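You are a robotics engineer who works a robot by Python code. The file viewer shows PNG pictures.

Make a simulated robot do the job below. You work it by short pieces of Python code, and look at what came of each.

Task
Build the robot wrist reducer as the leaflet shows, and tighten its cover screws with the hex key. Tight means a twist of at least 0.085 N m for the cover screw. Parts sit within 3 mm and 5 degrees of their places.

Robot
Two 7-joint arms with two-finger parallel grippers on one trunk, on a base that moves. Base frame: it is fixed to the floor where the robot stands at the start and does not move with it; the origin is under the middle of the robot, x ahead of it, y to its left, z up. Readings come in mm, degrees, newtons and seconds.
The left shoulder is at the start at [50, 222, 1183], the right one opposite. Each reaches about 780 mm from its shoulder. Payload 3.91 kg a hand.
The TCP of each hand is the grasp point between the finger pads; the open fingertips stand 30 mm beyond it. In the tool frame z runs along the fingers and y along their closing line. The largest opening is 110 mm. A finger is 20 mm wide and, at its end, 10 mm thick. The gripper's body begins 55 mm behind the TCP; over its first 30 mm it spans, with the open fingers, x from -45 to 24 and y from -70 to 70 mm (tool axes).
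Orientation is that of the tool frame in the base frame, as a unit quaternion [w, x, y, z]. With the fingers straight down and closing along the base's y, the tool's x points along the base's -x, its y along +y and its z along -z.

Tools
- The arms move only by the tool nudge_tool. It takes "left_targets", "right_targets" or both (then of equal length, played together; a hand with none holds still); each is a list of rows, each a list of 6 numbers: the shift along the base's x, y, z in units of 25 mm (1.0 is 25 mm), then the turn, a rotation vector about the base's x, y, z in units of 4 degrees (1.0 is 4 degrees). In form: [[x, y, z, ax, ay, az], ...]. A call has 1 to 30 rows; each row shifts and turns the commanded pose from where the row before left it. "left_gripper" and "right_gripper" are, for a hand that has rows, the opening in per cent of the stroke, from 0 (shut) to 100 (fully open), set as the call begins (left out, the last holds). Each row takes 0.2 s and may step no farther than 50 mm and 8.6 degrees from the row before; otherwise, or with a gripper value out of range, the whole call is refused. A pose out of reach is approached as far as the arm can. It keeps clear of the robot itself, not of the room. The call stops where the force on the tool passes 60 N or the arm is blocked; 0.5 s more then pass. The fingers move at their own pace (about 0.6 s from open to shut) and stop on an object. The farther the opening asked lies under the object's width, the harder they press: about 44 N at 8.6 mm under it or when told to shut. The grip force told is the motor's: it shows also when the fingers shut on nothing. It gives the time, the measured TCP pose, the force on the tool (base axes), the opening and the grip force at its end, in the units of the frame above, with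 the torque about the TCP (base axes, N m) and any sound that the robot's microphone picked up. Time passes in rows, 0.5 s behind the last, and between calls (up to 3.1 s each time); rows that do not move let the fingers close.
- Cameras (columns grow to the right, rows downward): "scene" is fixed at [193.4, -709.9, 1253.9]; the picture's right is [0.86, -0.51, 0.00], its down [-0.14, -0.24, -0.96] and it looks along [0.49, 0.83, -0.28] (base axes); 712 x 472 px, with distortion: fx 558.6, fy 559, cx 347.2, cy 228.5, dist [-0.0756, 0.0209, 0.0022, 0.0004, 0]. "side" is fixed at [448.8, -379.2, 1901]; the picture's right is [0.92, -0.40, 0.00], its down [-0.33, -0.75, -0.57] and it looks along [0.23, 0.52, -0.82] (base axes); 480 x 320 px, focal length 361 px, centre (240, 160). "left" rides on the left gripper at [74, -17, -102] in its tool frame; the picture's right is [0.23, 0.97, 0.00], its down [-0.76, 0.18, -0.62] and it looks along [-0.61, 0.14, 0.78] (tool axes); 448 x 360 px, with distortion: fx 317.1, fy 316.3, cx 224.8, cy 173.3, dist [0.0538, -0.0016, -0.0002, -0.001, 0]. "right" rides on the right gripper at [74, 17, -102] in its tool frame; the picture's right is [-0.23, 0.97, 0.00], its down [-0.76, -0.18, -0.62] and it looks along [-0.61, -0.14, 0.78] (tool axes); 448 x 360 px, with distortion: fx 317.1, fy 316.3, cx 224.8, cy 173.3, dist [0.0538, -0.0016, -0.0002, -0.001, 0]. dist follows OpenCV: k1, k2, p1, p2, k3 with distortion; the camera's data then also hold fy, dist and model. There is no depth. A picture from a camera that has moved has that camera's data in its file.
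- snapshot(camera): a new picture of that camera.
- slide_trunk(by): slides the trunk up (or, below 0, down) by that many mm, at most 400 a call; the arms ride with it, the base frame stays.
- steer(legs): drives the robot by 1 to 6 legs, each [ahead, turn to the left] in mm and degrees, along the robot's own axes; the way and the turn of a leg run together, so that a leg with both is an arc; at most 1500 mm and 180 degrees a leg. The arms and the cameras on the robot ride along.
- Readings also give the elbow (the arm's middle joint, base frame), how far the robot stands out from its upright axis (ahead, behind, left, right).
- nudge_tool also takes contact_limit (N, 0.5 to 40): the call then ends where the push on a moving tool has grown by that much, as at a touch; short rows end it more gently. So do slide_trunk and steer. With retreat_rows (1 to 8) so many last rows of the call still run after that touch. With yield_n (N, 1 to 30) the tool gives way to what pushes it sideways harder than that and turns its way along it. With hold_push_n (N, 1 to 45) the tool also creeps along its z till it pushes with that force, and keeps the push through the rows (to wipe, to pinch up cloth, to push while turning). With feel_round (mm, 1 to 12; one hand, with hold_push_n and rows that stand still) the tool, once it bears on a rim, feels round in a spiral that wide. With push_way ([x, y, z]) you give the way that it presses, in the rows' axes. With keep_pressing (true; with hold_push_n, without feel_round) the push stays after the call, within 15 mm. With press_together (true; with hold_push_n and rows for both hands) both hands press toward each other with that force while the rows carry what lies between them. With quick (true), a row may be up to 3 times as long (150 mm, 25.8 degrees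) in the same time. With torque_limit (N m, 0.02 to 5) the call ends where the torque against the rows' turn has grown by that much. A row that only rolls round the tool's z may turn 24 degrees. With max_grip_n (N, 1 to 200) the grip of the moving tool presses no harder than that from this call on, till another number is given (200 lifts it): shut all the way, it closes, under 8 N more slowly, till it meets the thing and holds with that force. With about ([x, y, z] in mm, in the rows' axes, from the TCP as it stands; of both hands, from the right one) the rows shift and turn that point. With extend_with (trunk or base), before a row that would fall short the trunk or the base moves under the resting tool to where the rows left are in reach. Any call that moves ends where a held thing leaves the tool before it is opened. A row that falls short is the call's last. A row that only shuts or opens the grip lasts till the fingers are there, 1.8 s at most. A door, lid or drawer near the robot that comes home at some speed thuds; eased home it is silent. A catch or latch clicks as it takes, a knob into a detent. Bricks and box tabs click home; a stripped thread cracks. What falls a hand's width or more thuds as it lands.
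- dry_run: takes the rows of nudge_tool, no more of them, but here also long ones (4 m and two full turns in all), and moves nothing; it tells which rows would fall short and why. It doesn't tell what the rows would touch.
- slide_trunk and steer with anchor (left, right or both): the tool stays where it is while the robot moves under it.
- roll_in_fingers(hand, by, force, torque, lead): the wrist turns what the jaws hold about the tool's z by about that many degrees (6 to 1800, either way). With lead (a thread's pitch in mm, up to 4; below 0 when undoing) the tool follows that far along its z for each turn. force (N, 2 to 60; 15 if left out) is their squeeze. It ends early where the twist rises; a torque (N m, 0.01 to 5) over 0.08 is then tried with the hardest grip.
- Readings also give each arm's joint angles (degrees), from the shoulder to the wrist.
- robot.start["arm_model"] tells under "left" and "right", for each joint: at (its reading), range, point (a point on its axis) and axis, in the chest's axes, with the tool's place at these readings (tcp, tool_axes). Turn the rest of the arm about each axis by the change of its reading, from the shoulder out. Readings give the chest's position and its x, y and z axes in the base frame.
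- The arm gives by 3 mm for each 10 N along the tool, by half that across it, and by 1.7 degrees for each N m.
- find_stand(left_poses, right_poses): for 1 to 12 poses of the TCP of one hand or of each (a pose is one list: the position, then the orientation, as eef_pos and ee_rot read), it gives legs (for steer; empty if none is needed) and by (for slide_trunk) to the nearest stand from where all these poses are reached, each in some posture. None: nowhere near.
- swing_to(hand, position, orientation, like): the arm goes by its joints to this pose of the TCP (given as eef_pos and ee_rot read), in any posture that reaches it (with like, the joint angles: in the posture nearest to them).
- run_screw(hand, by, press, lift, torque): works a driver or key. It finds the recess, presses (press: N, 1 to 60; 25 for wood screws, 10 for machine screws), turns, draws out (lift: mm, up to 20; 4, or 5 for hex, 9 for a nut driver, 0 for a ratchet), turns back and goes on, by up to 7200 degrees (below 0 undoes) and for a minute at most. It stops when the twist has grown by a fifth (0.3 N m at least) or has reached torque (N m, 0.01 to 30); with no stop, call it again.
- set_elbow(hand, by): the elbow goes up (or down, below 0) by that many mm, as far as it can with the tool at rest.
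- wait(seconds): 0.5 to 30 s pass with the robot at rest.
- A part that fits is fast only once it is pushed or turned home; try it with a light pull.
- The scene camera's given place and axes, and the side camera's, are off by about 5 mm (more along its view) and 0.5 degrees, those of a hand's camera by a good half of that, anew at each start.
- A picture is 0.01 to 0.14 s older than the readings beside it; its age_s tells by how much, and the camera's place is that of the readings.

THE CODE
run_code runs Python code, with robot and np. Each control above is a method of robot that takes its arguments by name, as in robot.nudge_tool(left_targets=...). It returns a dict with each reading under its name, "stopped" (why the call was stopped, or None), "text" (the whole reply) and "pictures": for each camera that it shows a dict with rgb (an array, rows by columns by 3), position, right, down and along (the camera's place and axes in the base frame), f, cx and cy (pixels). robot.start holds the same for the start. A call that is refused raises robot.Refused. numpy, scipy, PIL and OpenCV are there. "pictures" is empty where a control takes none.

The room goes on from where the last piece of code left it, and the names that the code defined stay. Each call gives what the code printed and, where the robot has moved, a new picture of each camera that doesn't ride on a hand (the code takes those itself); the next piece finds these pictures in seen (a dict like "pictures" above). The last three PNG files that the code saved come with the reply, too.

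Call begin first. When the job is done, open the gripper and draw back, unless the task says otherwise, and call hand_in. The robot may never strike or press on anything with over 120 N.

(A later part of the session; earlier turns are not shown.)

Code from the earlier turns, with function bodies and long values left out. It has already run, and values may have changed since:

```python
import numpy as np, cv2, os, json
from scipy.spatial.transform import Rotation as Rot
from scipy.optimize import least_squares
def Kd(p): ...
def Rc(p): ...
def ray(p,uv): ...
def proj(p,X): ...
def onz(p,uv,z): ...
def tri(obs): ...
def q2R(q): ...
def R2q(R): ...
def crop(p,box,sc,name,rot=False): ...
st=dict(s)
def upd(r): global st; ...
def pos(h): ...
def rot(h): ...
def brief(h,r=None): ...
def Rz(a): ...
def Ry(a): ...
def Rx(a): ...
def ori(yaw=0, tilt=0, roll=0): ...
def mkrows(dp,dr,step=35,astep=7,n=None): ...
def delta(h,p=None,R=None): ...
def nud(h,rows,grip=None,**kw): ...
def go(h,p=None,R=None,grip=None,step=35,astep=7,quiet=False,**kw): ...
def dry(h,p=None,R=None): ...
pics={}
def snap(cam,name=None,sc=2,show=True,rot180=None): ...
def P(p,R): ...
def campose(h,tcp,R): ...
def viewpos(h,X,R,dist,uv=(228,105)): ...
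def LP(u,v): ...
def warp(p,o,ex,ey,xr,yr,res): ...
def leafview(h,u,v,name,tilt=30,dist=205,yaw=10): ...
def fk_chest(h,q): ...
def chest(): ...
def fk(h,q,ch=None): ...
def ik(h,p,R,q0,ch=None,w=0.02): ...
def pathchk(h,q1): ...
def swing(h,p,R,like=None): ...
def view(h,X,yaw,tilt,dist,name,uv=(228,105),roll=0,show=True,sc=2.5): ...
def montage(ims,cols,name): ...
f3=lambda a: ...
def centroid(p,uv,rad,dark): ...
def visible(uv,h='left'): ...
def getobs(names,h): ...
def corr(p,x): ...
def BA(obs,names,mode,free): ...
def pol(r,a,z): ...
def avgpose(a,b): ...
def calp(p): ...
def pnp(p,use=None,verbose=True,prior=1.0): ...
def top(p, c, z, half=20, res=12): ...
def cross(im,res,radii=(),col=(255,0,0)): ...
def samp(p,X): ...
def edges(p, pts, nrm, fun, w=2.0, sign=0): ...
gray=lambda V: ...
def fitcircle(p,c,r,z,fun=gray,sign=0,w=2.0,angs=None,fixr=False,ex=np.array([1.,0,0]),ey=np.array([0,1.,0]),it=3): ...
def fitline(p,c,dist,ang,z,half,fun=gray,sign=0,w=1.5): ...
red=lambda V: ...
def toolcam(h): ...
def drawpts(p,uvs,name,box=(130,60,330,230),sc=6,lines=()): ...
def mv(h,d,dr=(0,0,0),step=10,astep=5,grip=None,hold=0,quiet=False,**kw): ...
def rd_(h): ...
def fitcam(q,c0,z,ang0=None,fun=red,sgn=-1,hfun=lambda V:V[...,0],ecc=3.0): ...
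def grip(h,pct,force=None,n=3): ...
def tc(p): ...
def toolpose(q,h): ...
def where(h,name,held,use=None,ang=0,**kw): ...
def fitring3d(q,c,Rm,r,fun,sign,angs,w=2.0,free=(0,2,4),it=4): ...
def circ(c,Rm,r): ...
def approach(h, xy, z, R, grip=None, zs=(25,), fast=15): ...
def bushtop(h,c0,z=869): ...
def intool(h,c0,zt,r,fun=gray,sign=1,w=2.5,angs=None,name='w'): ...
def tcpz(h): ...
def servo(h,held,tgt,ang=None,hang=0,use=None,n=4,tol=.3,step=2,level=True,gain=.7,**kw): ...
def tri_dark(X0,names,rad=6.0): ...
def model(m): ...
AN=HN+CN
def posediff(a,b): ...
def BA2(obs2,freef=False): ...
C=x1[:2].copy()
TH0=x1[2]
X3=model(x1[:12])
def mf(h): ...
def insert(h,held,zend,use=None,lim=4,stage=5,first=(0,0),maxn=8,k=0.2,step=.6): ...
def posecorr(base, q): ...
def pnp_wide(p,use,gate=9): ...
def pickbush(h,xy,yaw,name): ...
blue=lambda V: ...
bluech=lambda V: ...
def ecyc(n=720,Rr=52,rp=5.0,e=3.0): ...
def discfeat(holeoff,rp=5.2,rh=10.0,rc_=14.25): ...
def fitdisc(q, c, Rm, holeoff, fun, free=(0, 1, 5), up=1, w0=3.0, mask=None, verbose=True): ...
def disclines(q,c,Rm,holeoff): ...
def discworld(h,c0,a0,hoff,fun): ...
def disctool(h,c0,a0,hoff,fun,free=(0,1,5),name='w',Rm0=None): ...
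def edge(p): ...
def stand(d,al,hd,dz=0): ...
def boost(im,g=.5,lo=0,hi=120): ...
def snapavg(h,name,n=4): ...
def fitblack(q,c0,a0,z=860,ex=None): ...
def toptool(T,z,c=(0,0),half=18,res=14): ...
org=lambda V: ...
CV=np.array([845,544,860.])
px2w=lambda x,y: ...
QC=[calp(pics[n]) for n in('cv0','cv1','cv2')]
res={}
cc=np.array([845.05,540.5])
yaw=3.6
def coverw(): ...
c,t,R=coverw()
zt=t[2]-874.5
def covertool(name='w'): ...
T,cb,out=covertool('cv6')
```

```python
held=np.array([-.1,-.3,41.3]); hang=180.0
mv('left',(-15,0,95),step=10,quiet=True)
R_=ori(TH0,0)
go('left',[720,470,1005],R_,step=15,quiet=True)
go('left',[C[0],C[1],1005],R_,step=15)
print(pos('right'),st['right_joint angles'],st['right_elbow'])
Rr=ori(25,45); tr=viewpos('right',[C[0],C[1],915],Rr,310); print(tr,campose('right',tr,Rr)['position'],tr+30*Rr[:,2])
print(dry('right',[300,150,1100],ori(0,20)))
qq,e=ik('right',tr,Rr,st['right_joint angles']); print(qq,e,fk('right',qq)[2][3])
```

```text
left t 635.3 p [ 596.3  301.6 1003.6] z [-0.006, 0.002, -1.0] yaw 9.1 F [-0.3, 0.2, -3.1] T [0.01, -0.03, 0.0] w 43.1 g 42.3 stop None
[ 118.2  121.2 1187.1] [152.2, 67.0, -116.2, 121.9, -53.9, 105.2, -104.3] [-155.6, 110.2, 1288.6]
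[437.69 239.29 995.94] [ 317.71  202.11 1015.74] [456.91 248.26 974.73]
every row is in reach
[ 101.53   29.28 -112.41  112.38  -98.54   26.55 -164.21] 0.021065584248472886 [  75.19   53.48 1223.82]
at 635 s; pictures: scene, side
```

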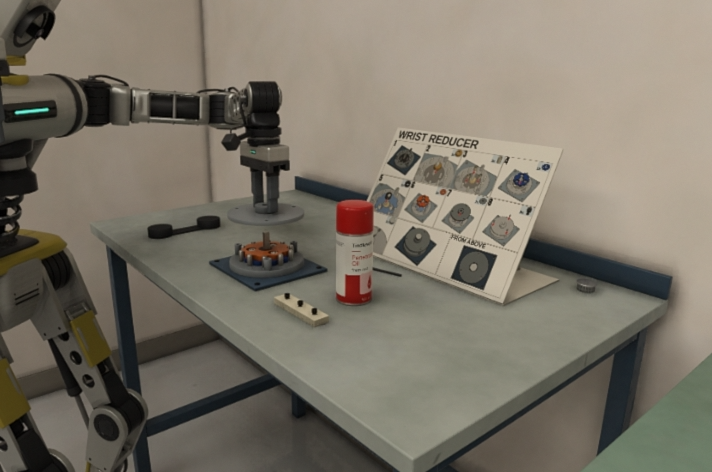

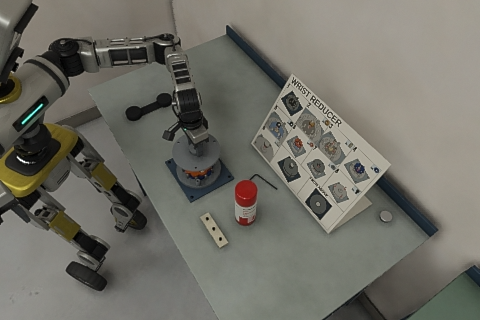

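```python
go('right',[300,200,1100],ori(0,25),step=25)
Rr=ori(8,66); tr=viewpos('right',[C[0],C[1],950],Rr,320); print(tr,campose('right',tr,Rr)['position'],tr+30*Rr[:,2])
d=dry('right',tr,Rr); print(d)
if 'every' in d:
    go('right',tr,Rr,step=15,astep=4); upd(robot.wait(seconds=.5)); print(st['right_joint angles'])
    p=snapavg('right','u0',3); crop(p,(100,0,350,220),5,'al.png',rot=True)
```

```text
right t 637.9 p [ 298.6  199.9 1100.3] z [0.422, 0.0, -0.907] yaw 0.1 F [0.3, -0.6, 0.6] T [0.03, -0.01, -0.01] w 65.8 g 0.1 stop None
[399.07 284.68 965.24] [274.62 284.36 939.13] [426.21 288.5  953.04]
every row is in reach
right t 641.0 p [399.1 285.4 964.9] z [0.905, 0.121, -0.408] yaw 7.7 F [-0.5, -0.4, 0.6] T [0.03, 0.0, -0.01] w 65.8 g 0.1 stop None
[32.1, 33.3, -65.9, 130.4, -164.3, 47.5, -149.3]
at 642 s; pictures: scene, side, al.png
```

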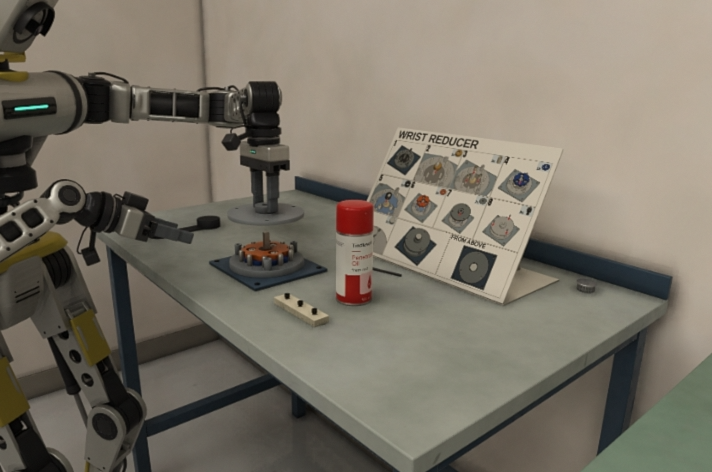

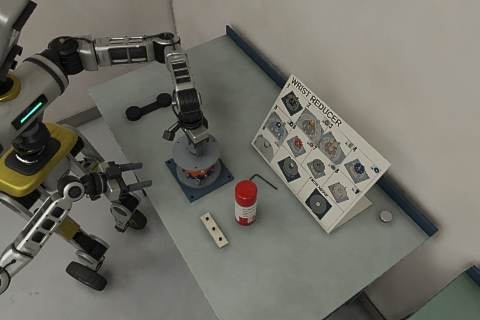

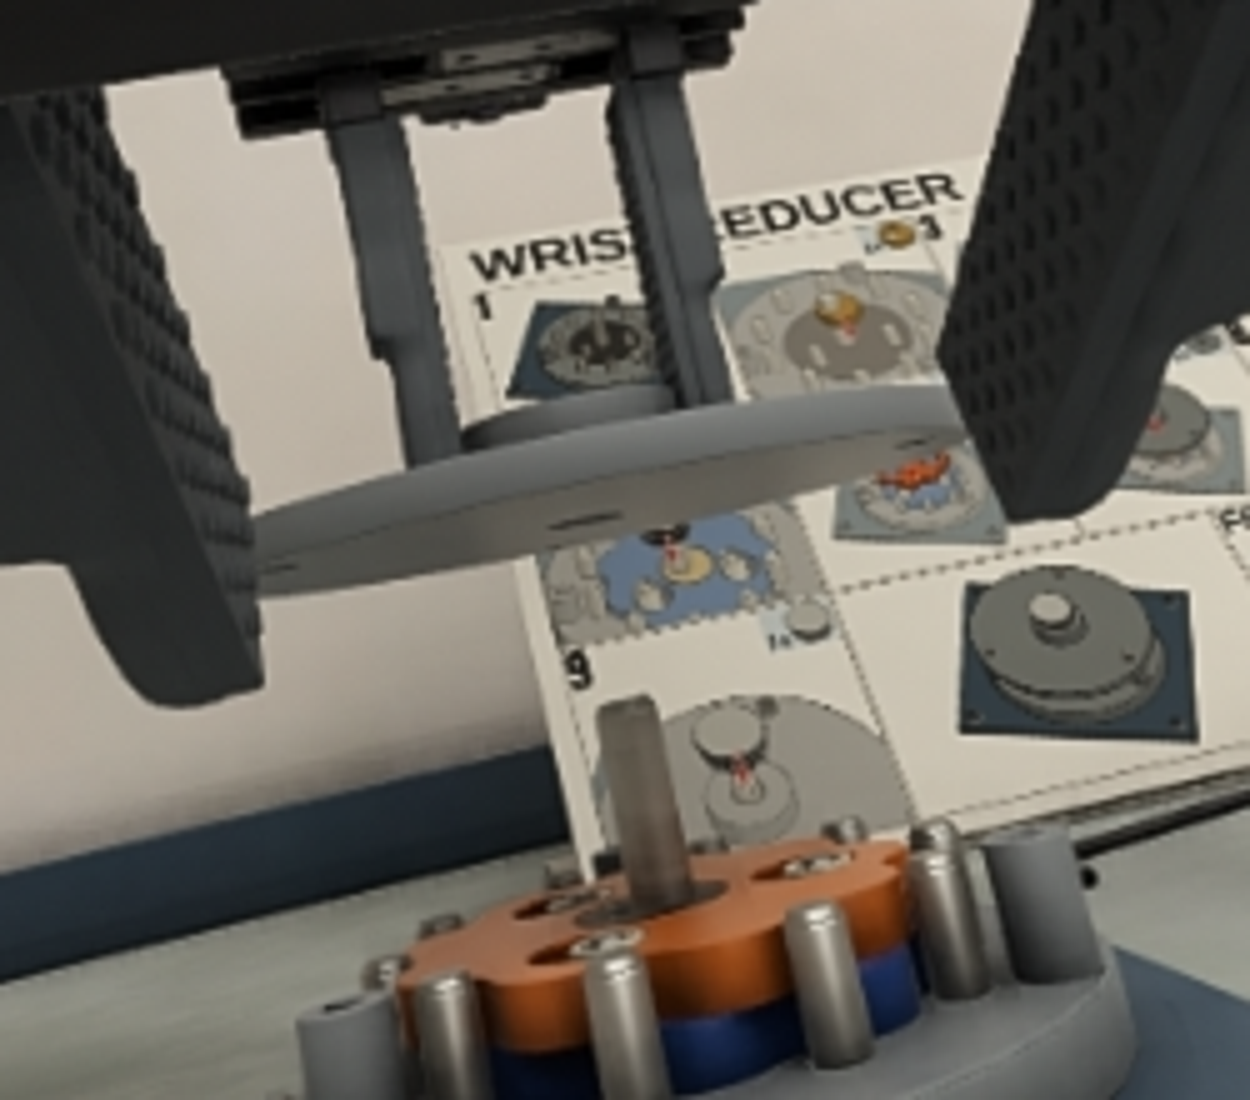

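```python
grip('right',100,n=3)
go('left',[C[0]+.3,C[1]+.3,976],R_,step=2,contact_limit=3); upd(robot.wait(seconds=.5))
p=snap('left','w',show=False); q=calp(p); t,R=toolpose(q,'left'); print(t,t+R@held,np.degrees(R[:2,2]),np.degrees(np.arctan2(-R[0,0],-R[1,0])),np.degrees(np.arctan2(-R[0,1],R[1,1])))
drawpts(q,[proj(q,X3[k]) for k in('bA','bB','bC','bD')],'am.png',box=(0,0,448,260),sc=3)
pr=snapavg('right','u1',2); qr=calp(pr); cb_=t+R@[-.3,-.3,17.1]
drawpts(qr,[],'an.png',box=(110,0,350,150),sc=6,lines=[proj(qr,circ(cb_+[0,0,dz],np.eye(3),r_)) for dz,r_ in((0,21.9),(-14,77),(-22,77))]+[proj(qr,circ([C[0],C[1],z_],np.eye(3),7)) for z_ in(895,928)]+[proj(qr,circ(X3[k],np.eye(3),8)) for k in('postA','postB')]);
```

```text
right t 642.5 p [401.4 287.  964. ] z [0.905, 0.125, -0.408] yaw 7.9 F [-0.7, -0.1, 0.0] T [0.01, 0.04, 0.04] w 109.6 g 0.1 stop None
left t 645.7 p [595.2 299.5 974.5] z [0.002, -0.006, -1.0] yaw 9.1 F [-0.1, -0.4, -4.5] T [-0.01, 0.0, -0.02] w 43.1 g 41.5 stop None
[594.22 299.69 975.43] [594.44 299.18 934.13] [ 0.1  -0.33] 80.98489297632175 9.015069648914999
at 646 s; pictures: scene, side, am.png, an.png
```

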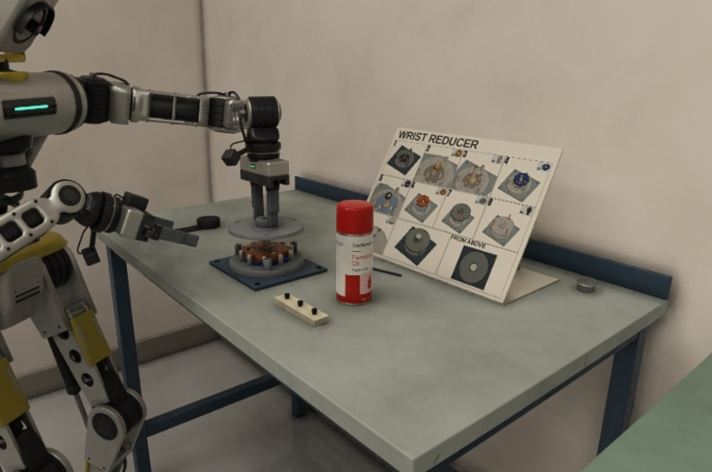

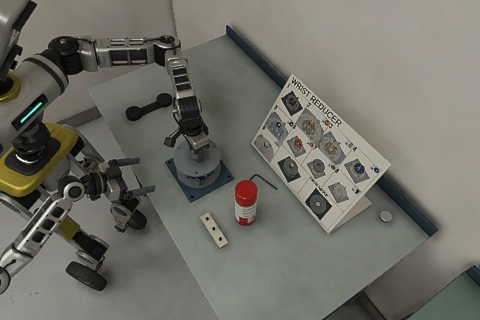

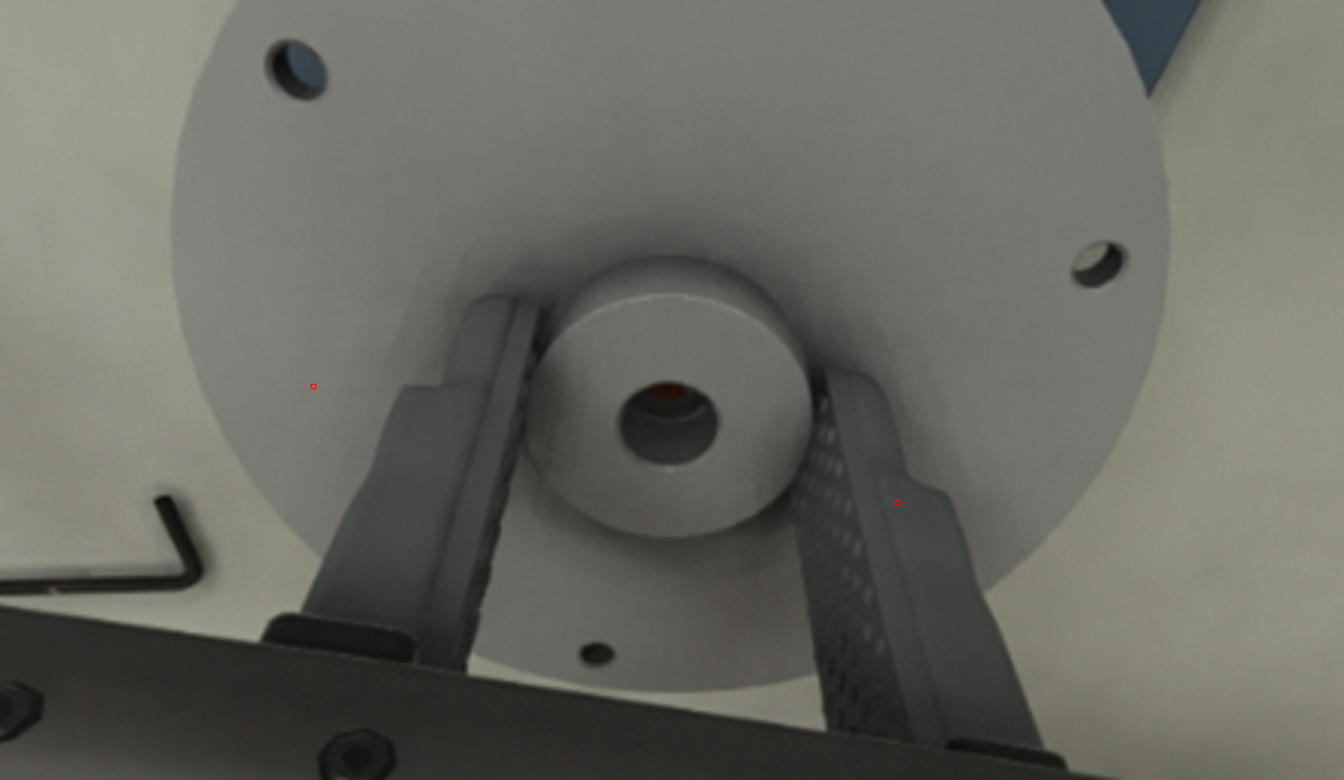

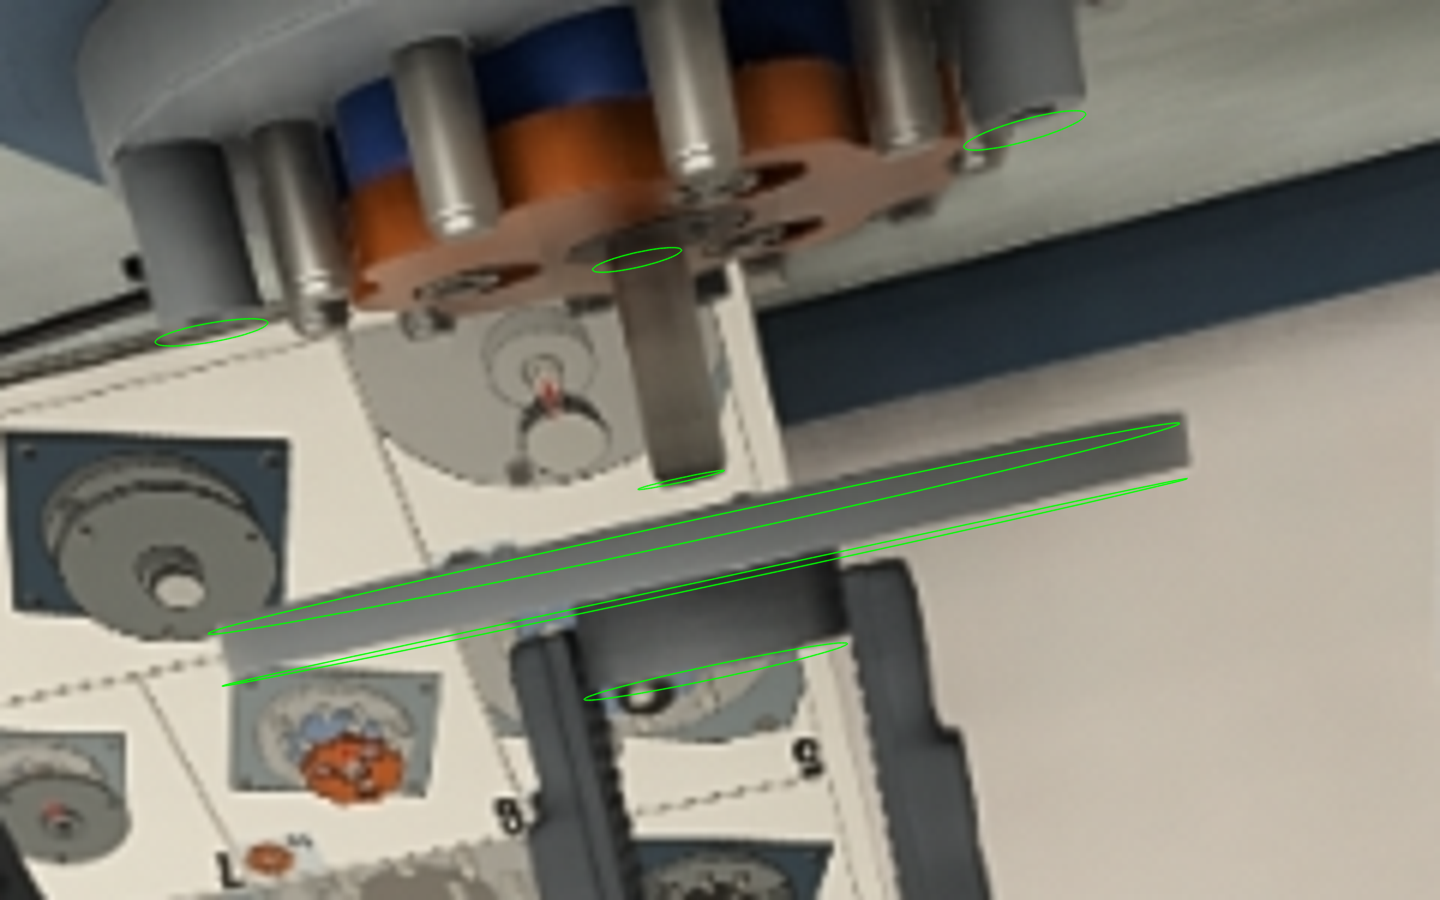

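```python
held=np.array([-.1,-.3,39.0])
def rd(h):
    p=snap(h,'w',show=False); q=calp(p); t,R=toolpose(q,h); print('  tcp',t,'held',t+R@held,'tilt',np.degrees(R[:2,2]),'yaw %.2f'%np.degrees(np.arctan2(-R[0,1],R[1,1]))); return q,t,R
dxy=np.array([0,.5])
for i in range(5):
    r=mv('left',np.r_[dxy,-7],(0,0,.25 if i==0 else 0),step=.6,contact_limit=4,quiet=True); s_=r['stopped']
    upd(robot.wait(seconds=.5)); F=mf('left'); q,t,R=rd('left'); print(F,st['left_ft_torque'],s_)
    dxy=np.clip(F[:2]*.2,-.7,.7)*(abs(F[:2])>.6)
    if s_: break
crop(q,(0,0,448,260),3,'ao.png'); covertool();
```

```text
tcp [593.56 299.75 969.46] held [593.72 299.28 930.46] tilt [ 0.02 -0.27] yaw 9.48
[ 0.26  0.17 -4.59] [0.0, -0.03, 0.01] None
  tcp [593.98 300.02 967.06] held [594.09 299.57 928.06] tilt [-0.04 -0.25] yaw 9.49
[-0.89  0.47 -4.53] [0.04, 0.03, 0.0] stopped in row 7 (left hand): the force on the tool changed by as much as was asked; the commanded pose now lies on the row's line, as far along as the tool got
bore r 7.50 [array([-0.27, -0.28]), (np.float64(66.58), np.float64(-0.1), np.float64(3.54)), (np.float64(66.45), np.float64(-0.06), np.float64(3.66)), (np.float64(66.54), np.float64(-0.25), np.float64(3.38))]
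at 652 s; pictures: scene, side, ao.png
```

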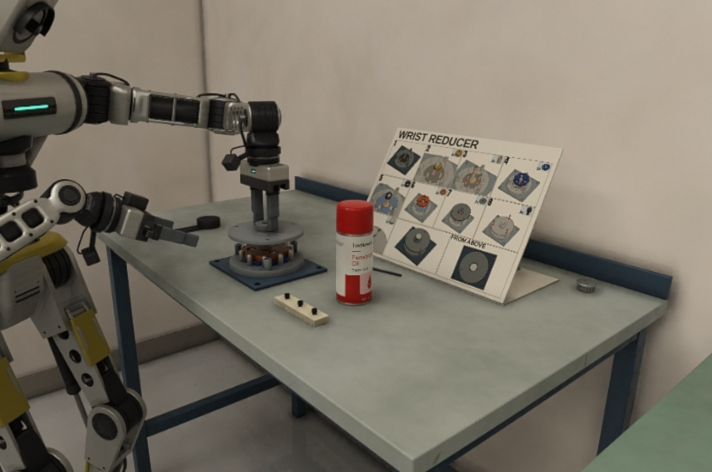

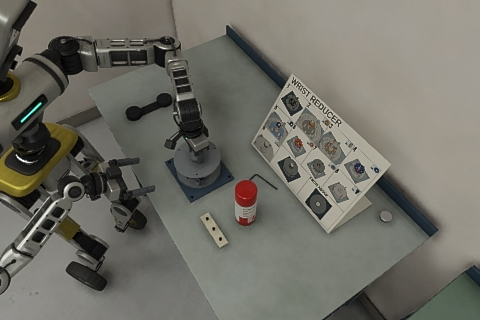

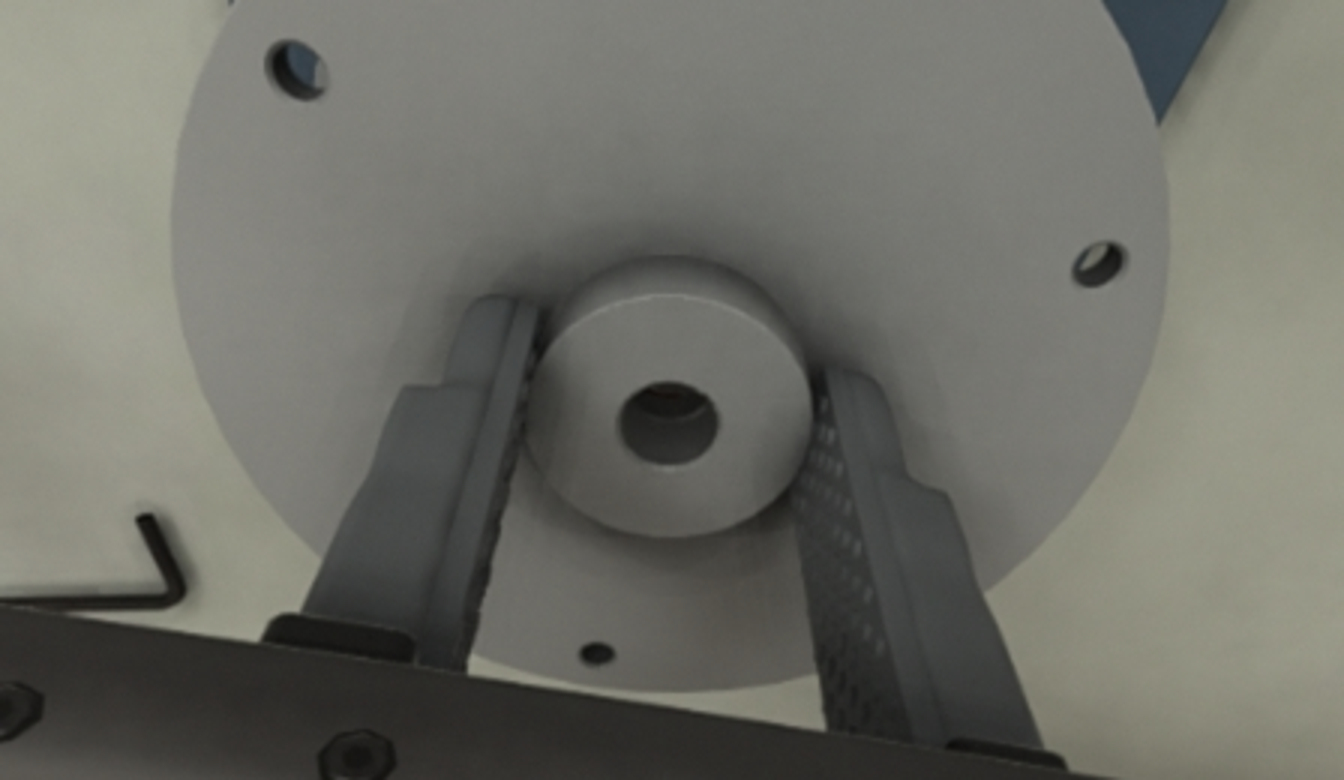

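```python
dxy=np.array([-.4,.4])
for i in range(7):
    mv('left',np.r_[dxy,0],step=.3,quiet=True)
    r=mv('left',(0,0,-5),step=.5,contact_limit=6,quiet=True); s_=r['stopped']
    upd(robot.wait(seconds=.5)); F=mf('left'); q,t,R=rd('left'); print(F,st['left_ft_torque'],s_)
    dxy=np.clip(F[:2]*.2,-.7,.7)*(abs(F[:2])>.6)
    if s_ or t[2]-39<903: break
crop(q,(0,0,448,260),3,'ap.png'); covertool();
```

```text
tcp [593.28 299.99 961.97] held [593.42 299.52 922.97] tilt [-0.   -0.28] yaw 9.43
[ 0.   -0.22 -4.12] [-0.02, -0.03, 0.02] None
  tcp [593.61 299.96 956.9 ] held [593.77 299.49 917.9 ] tilt [ 0.02 -0.29] yaw 9.46
[-0.33  0.3  -4.46] [-0.02, -0.01, 0.01] None
  tcp [594.59 299.8  951.54] held [594.77 299.35 912.54] tilt [ 0.04 -0.24] yaw 9.47
[-0.01 -0.29 -4.26] [-0.01, -0.01, -0.01] None
  tcp [593.58 299.66 946.34] held [593.75 299.23 907.34] tilt [ 0.03 -0.23] yaw 9.46
[ 0.39 -0.11 -4.57] [0.02, 0.03, 0.03] None
  tcp [593.41 299.96 943.51] held [593.54 299.5  904.51] tilt [-0.02 -0.27] yaw 9.52
[-0.11 -0.32 -4.46] [-0.01, 0.0, -0.02] None
  tcp [593.3  300.82 937.42] held [593.46 300.39 898.42] tilt [ 0.02 -0.23] yaw 9.47
[-0.16  0.13 -4.25] [-0.02, -0.01, -0.01] None
bore r 8.21 [array([-0.82, -0.11]), (np.float64(66.7), np.float64(-0.53), np.float64(3.45)), (np.float64(66.75), np.float64(0.08), np.float64(3.45)), (np.float64(66.0), np.float64(-0.21), np.float64(3.37))]
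at 671 s; pictures: scene, side, ap.png
```

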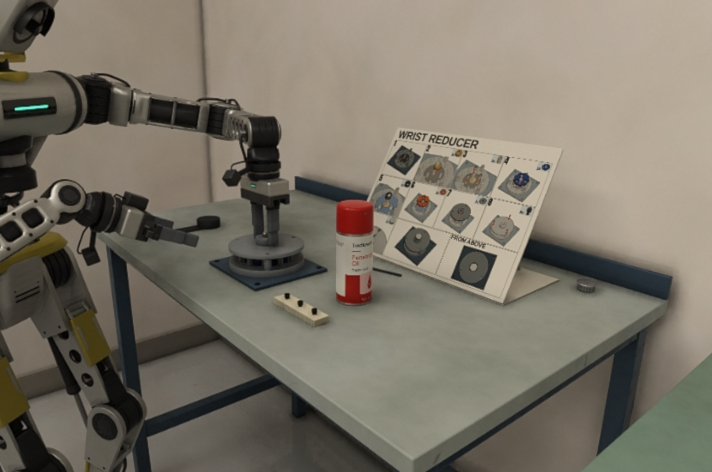

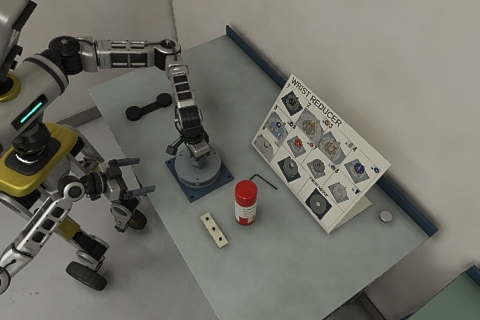

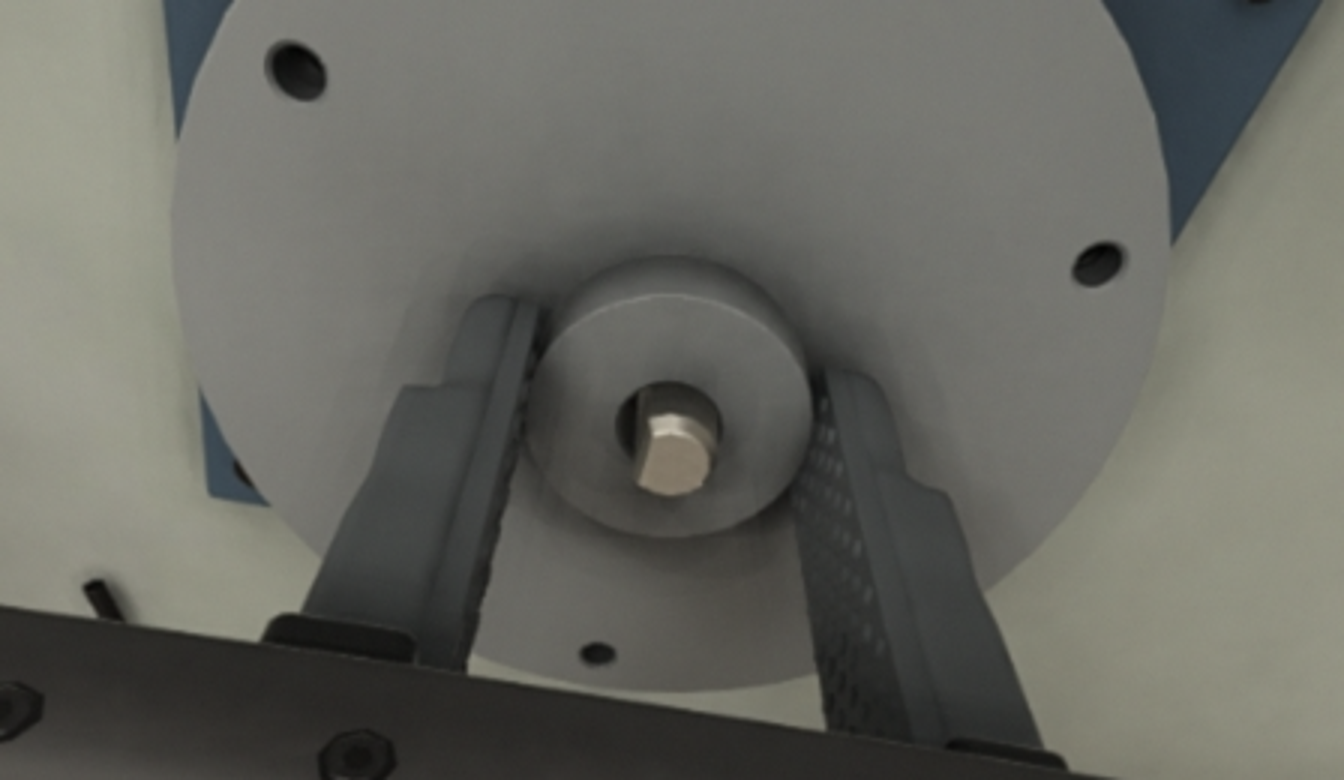

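```python
r=mv('left',(0,0,-5),(0,0,-.2),step=.3,contact_limit=5)
upd(robot.wait(seconds=.5)); print(mf('left')); rd('left')
grip('left',48,n=4)
mv('left',(0,0,30),step=3,quiet=True)
mv('left',(0,0,40),step=10,grip=100,quiet=True)
go('right',[300,200,1100],ori(0,25),step=20,astep=5,quiet=True)
def lookdown(h,X,yaw,dist,name,uv=(228,105)):
    # the ray through uv is made vertical
    R=ori(yaw,0); v=ray(campose(h,np.zeros(3),R),uv); ax=np.cross(v,[0,0,-1.]); R=Rot.from_rotvec(ax/np.linalg.norm(ax)*np.arcsin(np.linalg.norm(ax))).as_matrix()@R
    t=viewpos(h,X,R,dist,uv); d=dry(h,t,R)
    if 'every' not in d: print(d); return
    go(h,t,R,step=15); upd(robot.wait(seconds=.5)); return snapavg(h,name,4)
ims=[]
for k in('postA','postB','postC'):
    X=np.r_[X3[k][:2],904]; p=lookdown('left',X,0,200,'hole'+k,uv=(228,45))
    if p is not None: ims.append(cross(boost(top(calp(p),X,904,8,28),.7,0,130),28,(3.45,)))
montage(ims,3,'aq.png')
```

```text
left t 673.8 p [594.1 299.5 935.3] z [0.0, -0.004, -1.0] yaw 9.4 F [0.3, 0.5, -2.1] T [-0.02, 0.0, -0.03] w 43.1 g 41.3 stop stopped in row 13 (left hand): the force on the tool changed by as much as was asked; the commanded pose now lies on the row's line, as far along as the tool got
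[-0.57 -0.3  -2.51]
  tcp [593.81 299.51 935.51] held [593.97 299.05 896.51] tilt [ 0.02 -0.27] yaw 9.47
left t 675.5 p [594.1 299.5 935.3] z [0.0, -0.004, -1.0] yaw 9.4 F [-0.2, 0.2, -0.4] T [-0.02, 0.01, 0.0] w 52.9 g 0.1 stop None
left t 683.2 p [611.8 245.2 985. ] z [-0.277, -0.071, -0.958] yaw 0.5 F [-1.0, -0.1, 0.3] T [0.03, -0.01, 0.0] w 110.1 g 0.1 stop None
left t 685.7 p [592.  360.4 984.2] z [-0.273, -0.073, -0.959] yaw 0.6 F [-0.3, 0.2, 0.0] T [-0.01, 0.01, -0.01] w 110.1 g 0.0 stop None
left t 688.1 p [704.5 320.3 986. ] z [-0.285, -0.079, -0.955] yaw 0.5 F [-0.4, 0.6, 0.3] T [0.0, -0.02, 0.0] w 110.1 g 0.1 stop None
at 689 s; pictures: scene, side, aq.png
```

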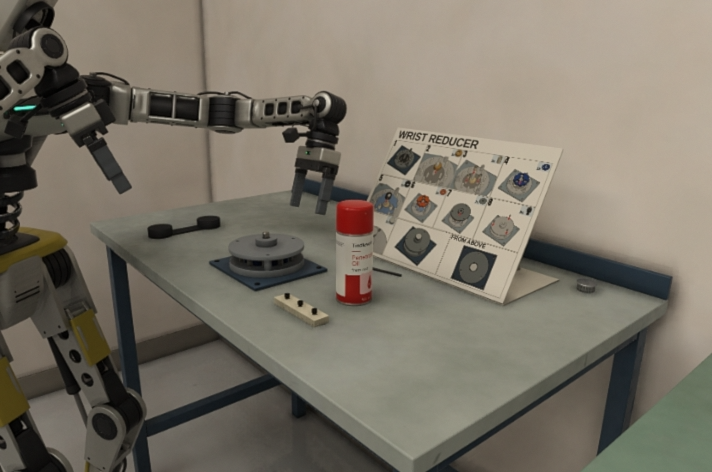

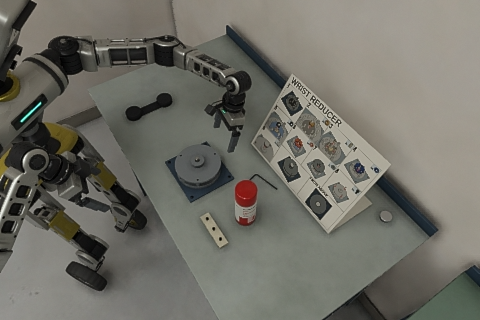

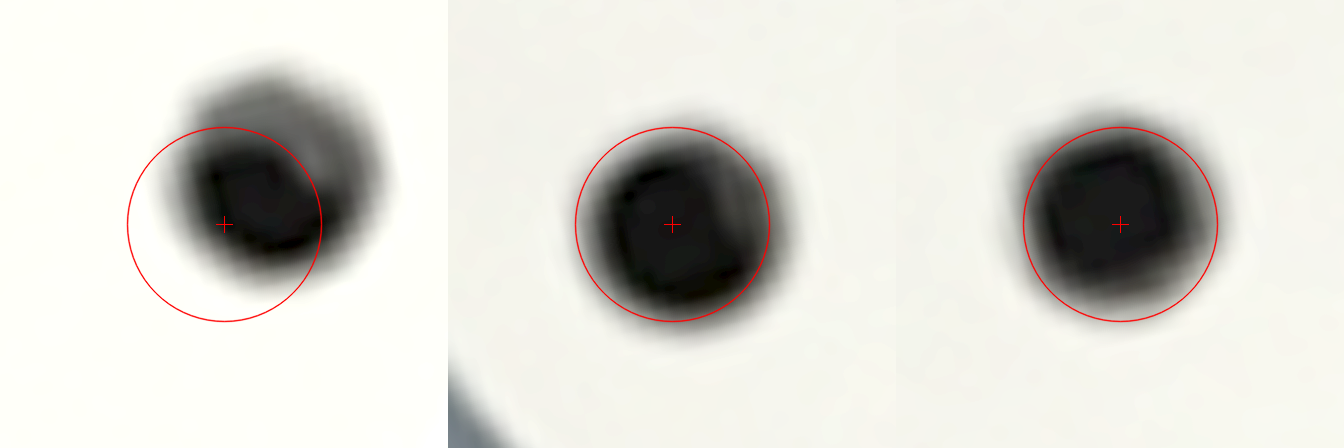

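```python
def covermeas(q,z=904.3,verbose=True,skip=()):
    D={}
    for k in('postA','postB','postC'):
        uv=proj(q,np.r_[X3[k][:2],z])
        if k in skip or not visible(uv,q['cam']): continue
        c,r,e=fitcircle(q,X3[k],3.7,z,gray,1,w=2.5); c,r,e=fitcircle(q,c,r,z,gray,1,w=1); D[k]=c-X3[k][:2]
        if verbose: print('  ',k,D[k],'r %.2f e %.2f'%(r,e))
    cr,rr,e=fitcircle(q,C,77,z,gray,-1,w=2); 
    cb,rb,e2=fitcircle(q,C,21.9,z+14,gray,0,w=1.5)
    if verbose: print('   rim',cr-C,'%.2f %.2f'%(rr,e),'boss',cb-C,'%.2f %.2f'%(rb,e2))
    if len(D)>=2:
        A=[];b=[]
        for k,d in D.items(): v=X3[k][:2]-C; A+=[[1,0,-v[1]],[0,1,v[0]]]; b+=list(d)
        x=np.linalg.lstsq(np.array(A),np.array(b),rcond=None)[0]; print('   shift',x[:2],'rot %.2f'%np.degrees(x[2])); return x
for i,(y_,t_,uv) in enumerate([(9,-14,(228,98)),(99,-14,(228,98)),(54,-14,(228,98))]):
    view('left',[C[0],C[1],890],y_,t_,345,'t%d'%i,uv=uv,show=False); p=snapavg('left','t%d'%i,3); q=pnp(p,'b',prior=2); covermeas(q)
montage([drawpts(pics['t%d'%i],[],None,box=(110,0,350,200),sc=3) for i in range(2)],2,'ar.png')
```

```text
left t 690.3 p [ 581.3  277.  1109.4] z [-0.234, -0.036, -0.972] yaw 8.9 F [-0.1, -0.6, 0.2] T [-0.04, -0.01, -0.01] w 110.1 g 0.0 stop None
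t0 cam in tool [  74.65  -17.43 -102.81] [93.7, 37.2, -74.9, 80.5, -76.0, 104.5, -75.4]
pnp n 4 med 0.04 corr [ 0.46 -1.18 -0.62 -0.02  0.06  0.01] dworld [-1.41 -0.08  0.08]
   postA [-0.27 -1.52] r 3.37 e 0.14
   postB [-1.82 -1.65] r 3.40 e 0.16
   postC [-0.98 -0.12] r 3.34 e 0.23
   rim [-0.95 -0.94] 76.82 0.19 boss [-0.85 -1.01] 21.86 0.10
   shift [-1.02 -1.1 ] rot 0.79
left t 693.8 p [ 617.2  288.1 1111.2] z [0.036, -0.242, -0.97] yaw 99.1 F [0.0, 0.0, -0.3] T [0.02, 0.01, -0.02] w 110.1 g 0.1 stop None
t1 cam in tool [  73.41  -16.92 -103.96] [97.3, 47.3, -79.2, 94.2, -87.4, 92.1, 14.9]
pnp n 3 med 0.03 corr [ 1.15  0.46 -1.13 -0.09 -0.11 -0.05] dworld [-0.99 -0.46  1.27]
   postA [-0.61 -1.56] r 3.62 e 0.14
   postB [-2.   -0.89] r 3.08 e 0.17
   postC [-1.09 -0.36] r 3.48 e 0.17
   rim [-0.93 -1.05] 76.98 0.16 boss [-0.89 -0.88] 21.91 0.13
   shift [-1.24 -0.94] rot 0.55
left t 696.1 p [ 603.   276.2 1110.1] z [-0.144, -0.195, -0.97] yaw 53.8 F [0.8, -0.2, -0.7] T [0.03, 0.02, -0.01] w 110.1 g 0.0 stop None
t2 cam in tool [  73.78  -15.   -103.11] [95.4, 43.2, -77.3, 86.7, -79.3, 94.7, -32.1]
pnp n 3 med 0.03 corr [ 1.09 -2.15  0.35 -0.12 -0.11 -0.09] dworld [-1.76 -1.22 -1.16]
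   postA [ 0.22 -1.68] r 3.48 e 0.18
   postB [-1.64 -2.11] r 3.39 e 0.18
   postC [-1.28 -0.74] r 3.46 e 0.17
   rim [-0.7  -1.31] 76.52 0.16 boss [-0.54 -1.39] 21.78 0.11
   shift [-0.9  -1.51] rot 0.82
at 697 s; pictures: scene, side, ar.png
```

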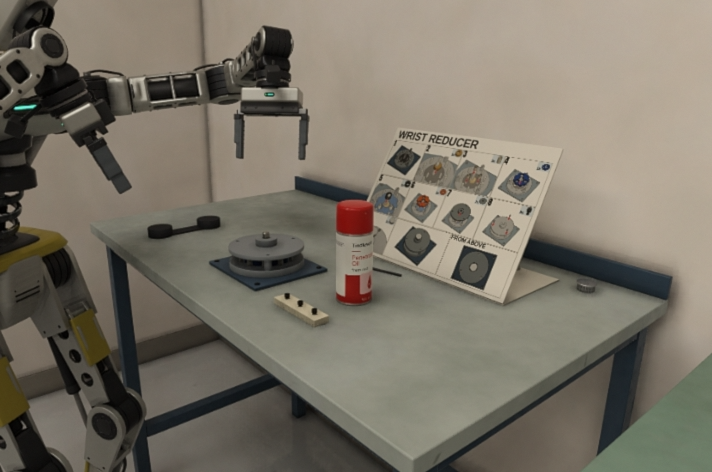

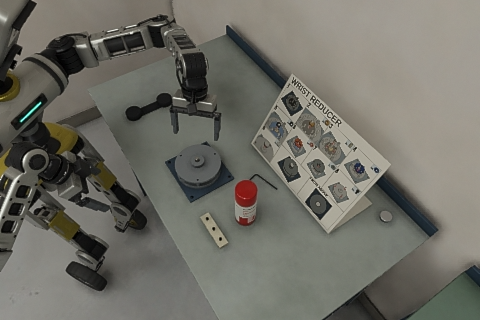

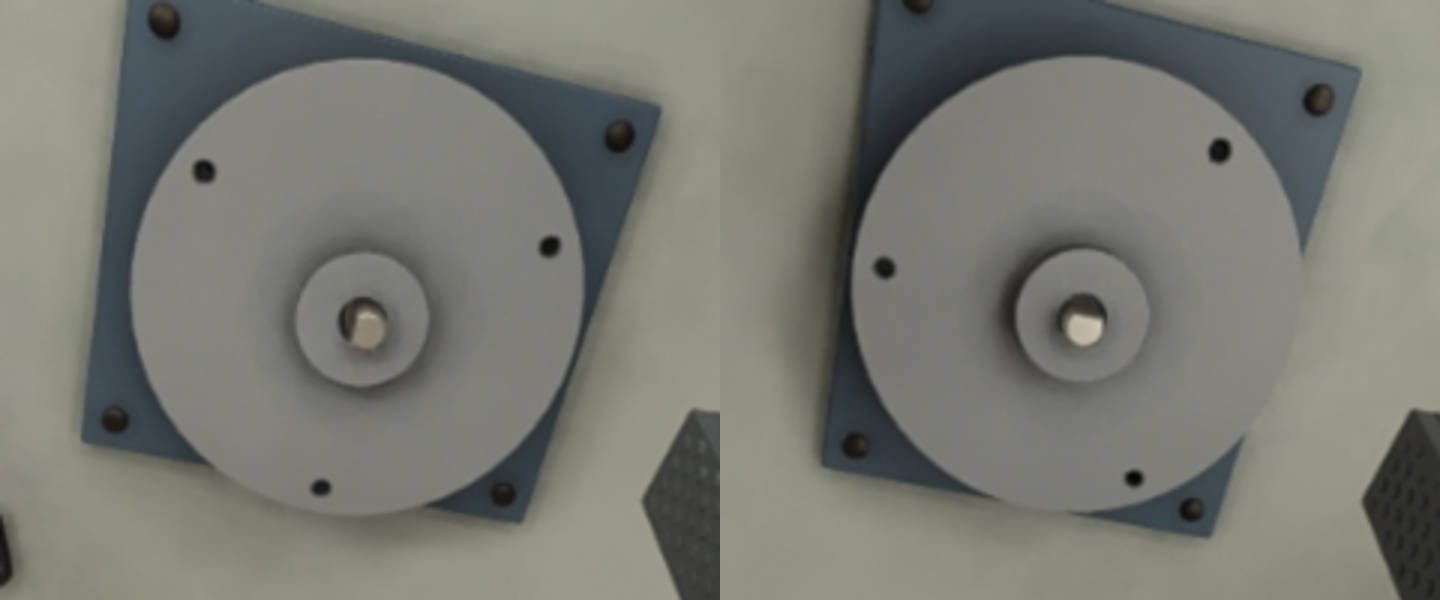

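```python
e1=np.array([np.cos(np.radians(TH0)),np.sin(np.radians(TH0)),0]); e2=np.array([-e1[1],e1[0],0]); C3=np.r_[C,0]
bl=lambda V:V[...,1]+V[...,0]
def plateedges(q,m,cover=False,w=2.5):
    # m=(a+,a-,b+,b-,ztop,zbot); returns pixel observations of the silhouette, with side index and level
    out=[]
    for i,(n,t,hl) in enumerate([(e1,e2,88),(-e1,e2,88),(e2,e1,78),(-e2,e1,78)]):
        S=np.arange(-hl,hl+1,4.); facing=(q['position']-C3)@n>m[i]; z=m[5] if facing else m[4]
        X=C3+n*m[i]+S[:,None]*t+[0,0,z]; uv=proj(q,X); ok=np.array([visible(u,q['cam']) for u in uv])
        for zc,rc_ in (((904,80),(896,80),(875,80)) if cover else ((896,79),(875,80))):
            Y=q['position']+(X-q['position'])*((zc-q['position'][2])/(z-q['position'][2])); ok&=np.linalg.norm(Y[:,:2]-C,axis=1)>rc_
        if ok.sum()<3 or facing: continue
        d,sg=edges(q,X[ok],np.tile(n,(ok.sum(),1)),bl,w,1); U=proj(q,X[ok]+d[:,None]*n)
        out+=[(i,u) for u in U]
    return out
m=np.array([82,82,92,92,858,850.]); NS=[e1,-e1,e2,-e2]
QQ={n:pnp(pics[n],'rp',verbose=False) for n in AN}
for it in range(3):
    O=[(n,i,ray(QQ[n],u)) for n in AN for i,u in plateedges(QQ[n],m,w=4 if it==0 else 2)]
    Pp=np.array([QQ[o[0]]['position'] for o in O]);V=np.array([o[2] for o in O]);I=np.array([o[1] for o in O]);Nn=np.array(NS)[I]
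    def f(x):
        X=Pp+V*((x[4]-Pp[:,2])/V[:,2])[:,None]-C3; return (X*Nn).sum(1)-x[I]+np.radians(x[5])*np.cross(Nn,X)[:,2]
    o=least_squares(f,np.r_[m[:5],0],loss='cauchy',f_scale=.2); m[:5]=o.x[:5]; print(o.x,np.median(abs(o.fun)),np.bincount(I))
PM=m.copy(); PROT=o.x[5]
def pnp_plate(p,verbose=True):
    q0=calp(p); q=q0
    for it in range(3):
        O=plateedges(q,PM,True,3 if it==0 else 1.5); I=np.array([o[0] for o in O]);U=np.array([o[1] for o in O]);Nn=np.array(NS)[I]
        def f(x):
            qq=corr(q0,x); X=onz(qq,U,PM[4])-C3
            return np.r_[((X*Nn).sum(1)-PM[I]+np.radians(PROT)*np.cross(Nn,X)[:,2])/.5,x/np.array([.6,.6,.6,.08,.08,.08])]
        o=least_squares(f,np.zeros(6),loss='soft_l1'); q=corr(q0,o.x)
    if verbose: print('plate',np.bincount(I,minlength=4),'med %.2f'%(np.median(abs(o.fun[:-6]))*.5),o.x)
    return q
for i in range(3): covermeas(pnp_plate(pics['t%d'%i]))
```

```text
[ 85.23  84.81  95.12  94.75 858.2   -0.  ] 0.11652672806900026 [328 149 501 329]
[ 85.28  84.66  94.97  94.62 858.7   -0.01] 0.21300977760675904 [383 178 558 332]
[ 85.3   84.66  94.97  94.62 858.72  -0.02] 0.22093322727231815 [392 177 562 332]
plate [20 30 32 37] med 0.13 [ 0.08 -0.35  0.28 -0.   -0.   -0.01]
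   postA [ 0.83 -1.03] r 3.34 e 0.14
   postB [-0.72 -1.28] r 3.39 e 0.17
   postC [0.06 0.3 ] r 3.25 e 0.23
   rim [ 0.21 -0.51] 76.76 0.16 boss [ 0.24 -0.67] 21.81 0.11
   shift [ 0.06 -0.67] rot 0.80
plate [35 23 25 16] med 0.21 [ 0.36 -0.37  0.27  0.   -0.03  0.  ]
   postA [ 0.73 -0.74] r 3.60 e 0.16
   postB [-0.62 -0.6 ] r 3.10 e 0.18
   postC [-0.22  0.07] r 3.47 e 0.16
   rim [ 0.29 -0.44] 76.67 0.17 boss [ 0.31 -0.38] 21.79 0.11
   shift [-0.04 -0.42] rot 0.55
plate [25 23 24 24] med 0.15 [ 0.9  -1.08 -0.11 -0.08 -0.04 -0.05]
   postA [ 1.13 -1.02] r 3.47 e 0.19
   postB [-0.72 -1.09] r 3.39 e 0.17
   postC [-0.05  0.21] r 3.49 e 0.22
   rim [ 0.3  -0.45] 76.71 0.16 boss [ 0.4  -0.54] 21.83 0.11
   shift [ 0.12 -0.63] rot 0.82
at 697 s; pictures: none, as the robot has not moved
```

```python
go('left',[C[0],C[1],1000],ori(TH0+.8,0),step=20,grip=55,quiet=True)
go('left',[C[0],C[1],960],ori(TH0+.8,0),step=4,contact_limit=3,quiet=True)
go('left',[C[0],C[1],937],ori(TH0+.8,0),step=1.2,contact_limit=3); upd(robot.wait(seconds=.5))
def visible2(uv,h='left'):
    u,v=uv
    if h=='right': u=447-u
    return 4<u<443 and 4<v<192+u*.14
_vis=visible
def gripmeas():
    global visible
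    visible=visible2
    try:
        p=snapavg('left','w',2); q=pnp_plate(p); t,R=toolpose(q,'left'); x=covermeas(q); print('   tcp-C',t[:2]-C,t[2],'yaw %.2f'%np.degrees(np.arctan2(-R[0,1],R[1,1])))
    finally: visible=_vis
    return q,t,x
q,t,x=gripmeas(); crop(q,(0,0,448,260),3,'as.png')
```

```text
left t 705.1 p [594.6 300.7 936. ] z [-0.004, -0.002, -1.0] yaw 10.0 F [-0.6, -0.7, -0.2] T [0.0, 0.01, 0.0] w 60.1 g 0.0 stop None
plate [0 0 9 8] med 0.04 [-0.43 -0.01 -0.14 -0.    0.03  0.01]
   postA [ 1.22 -0.68] r 3.61 e 0.14
   postB [-0.05 -1.29] r 3.41 e 0.09
   postC [0.16 0.19] r 3.36 e 0.17
   rim [3.83 1.4 ] 76.68 0.33 boss [ 0.69 -0.47] 21.78 0.05
   shift [ 0.44 -0.59] rot 0.69
   tcp-C [ 0.5  -0.19] 936.155553714642 yaw 10.05
at 706 s; pictures: scene, side, as.png
```

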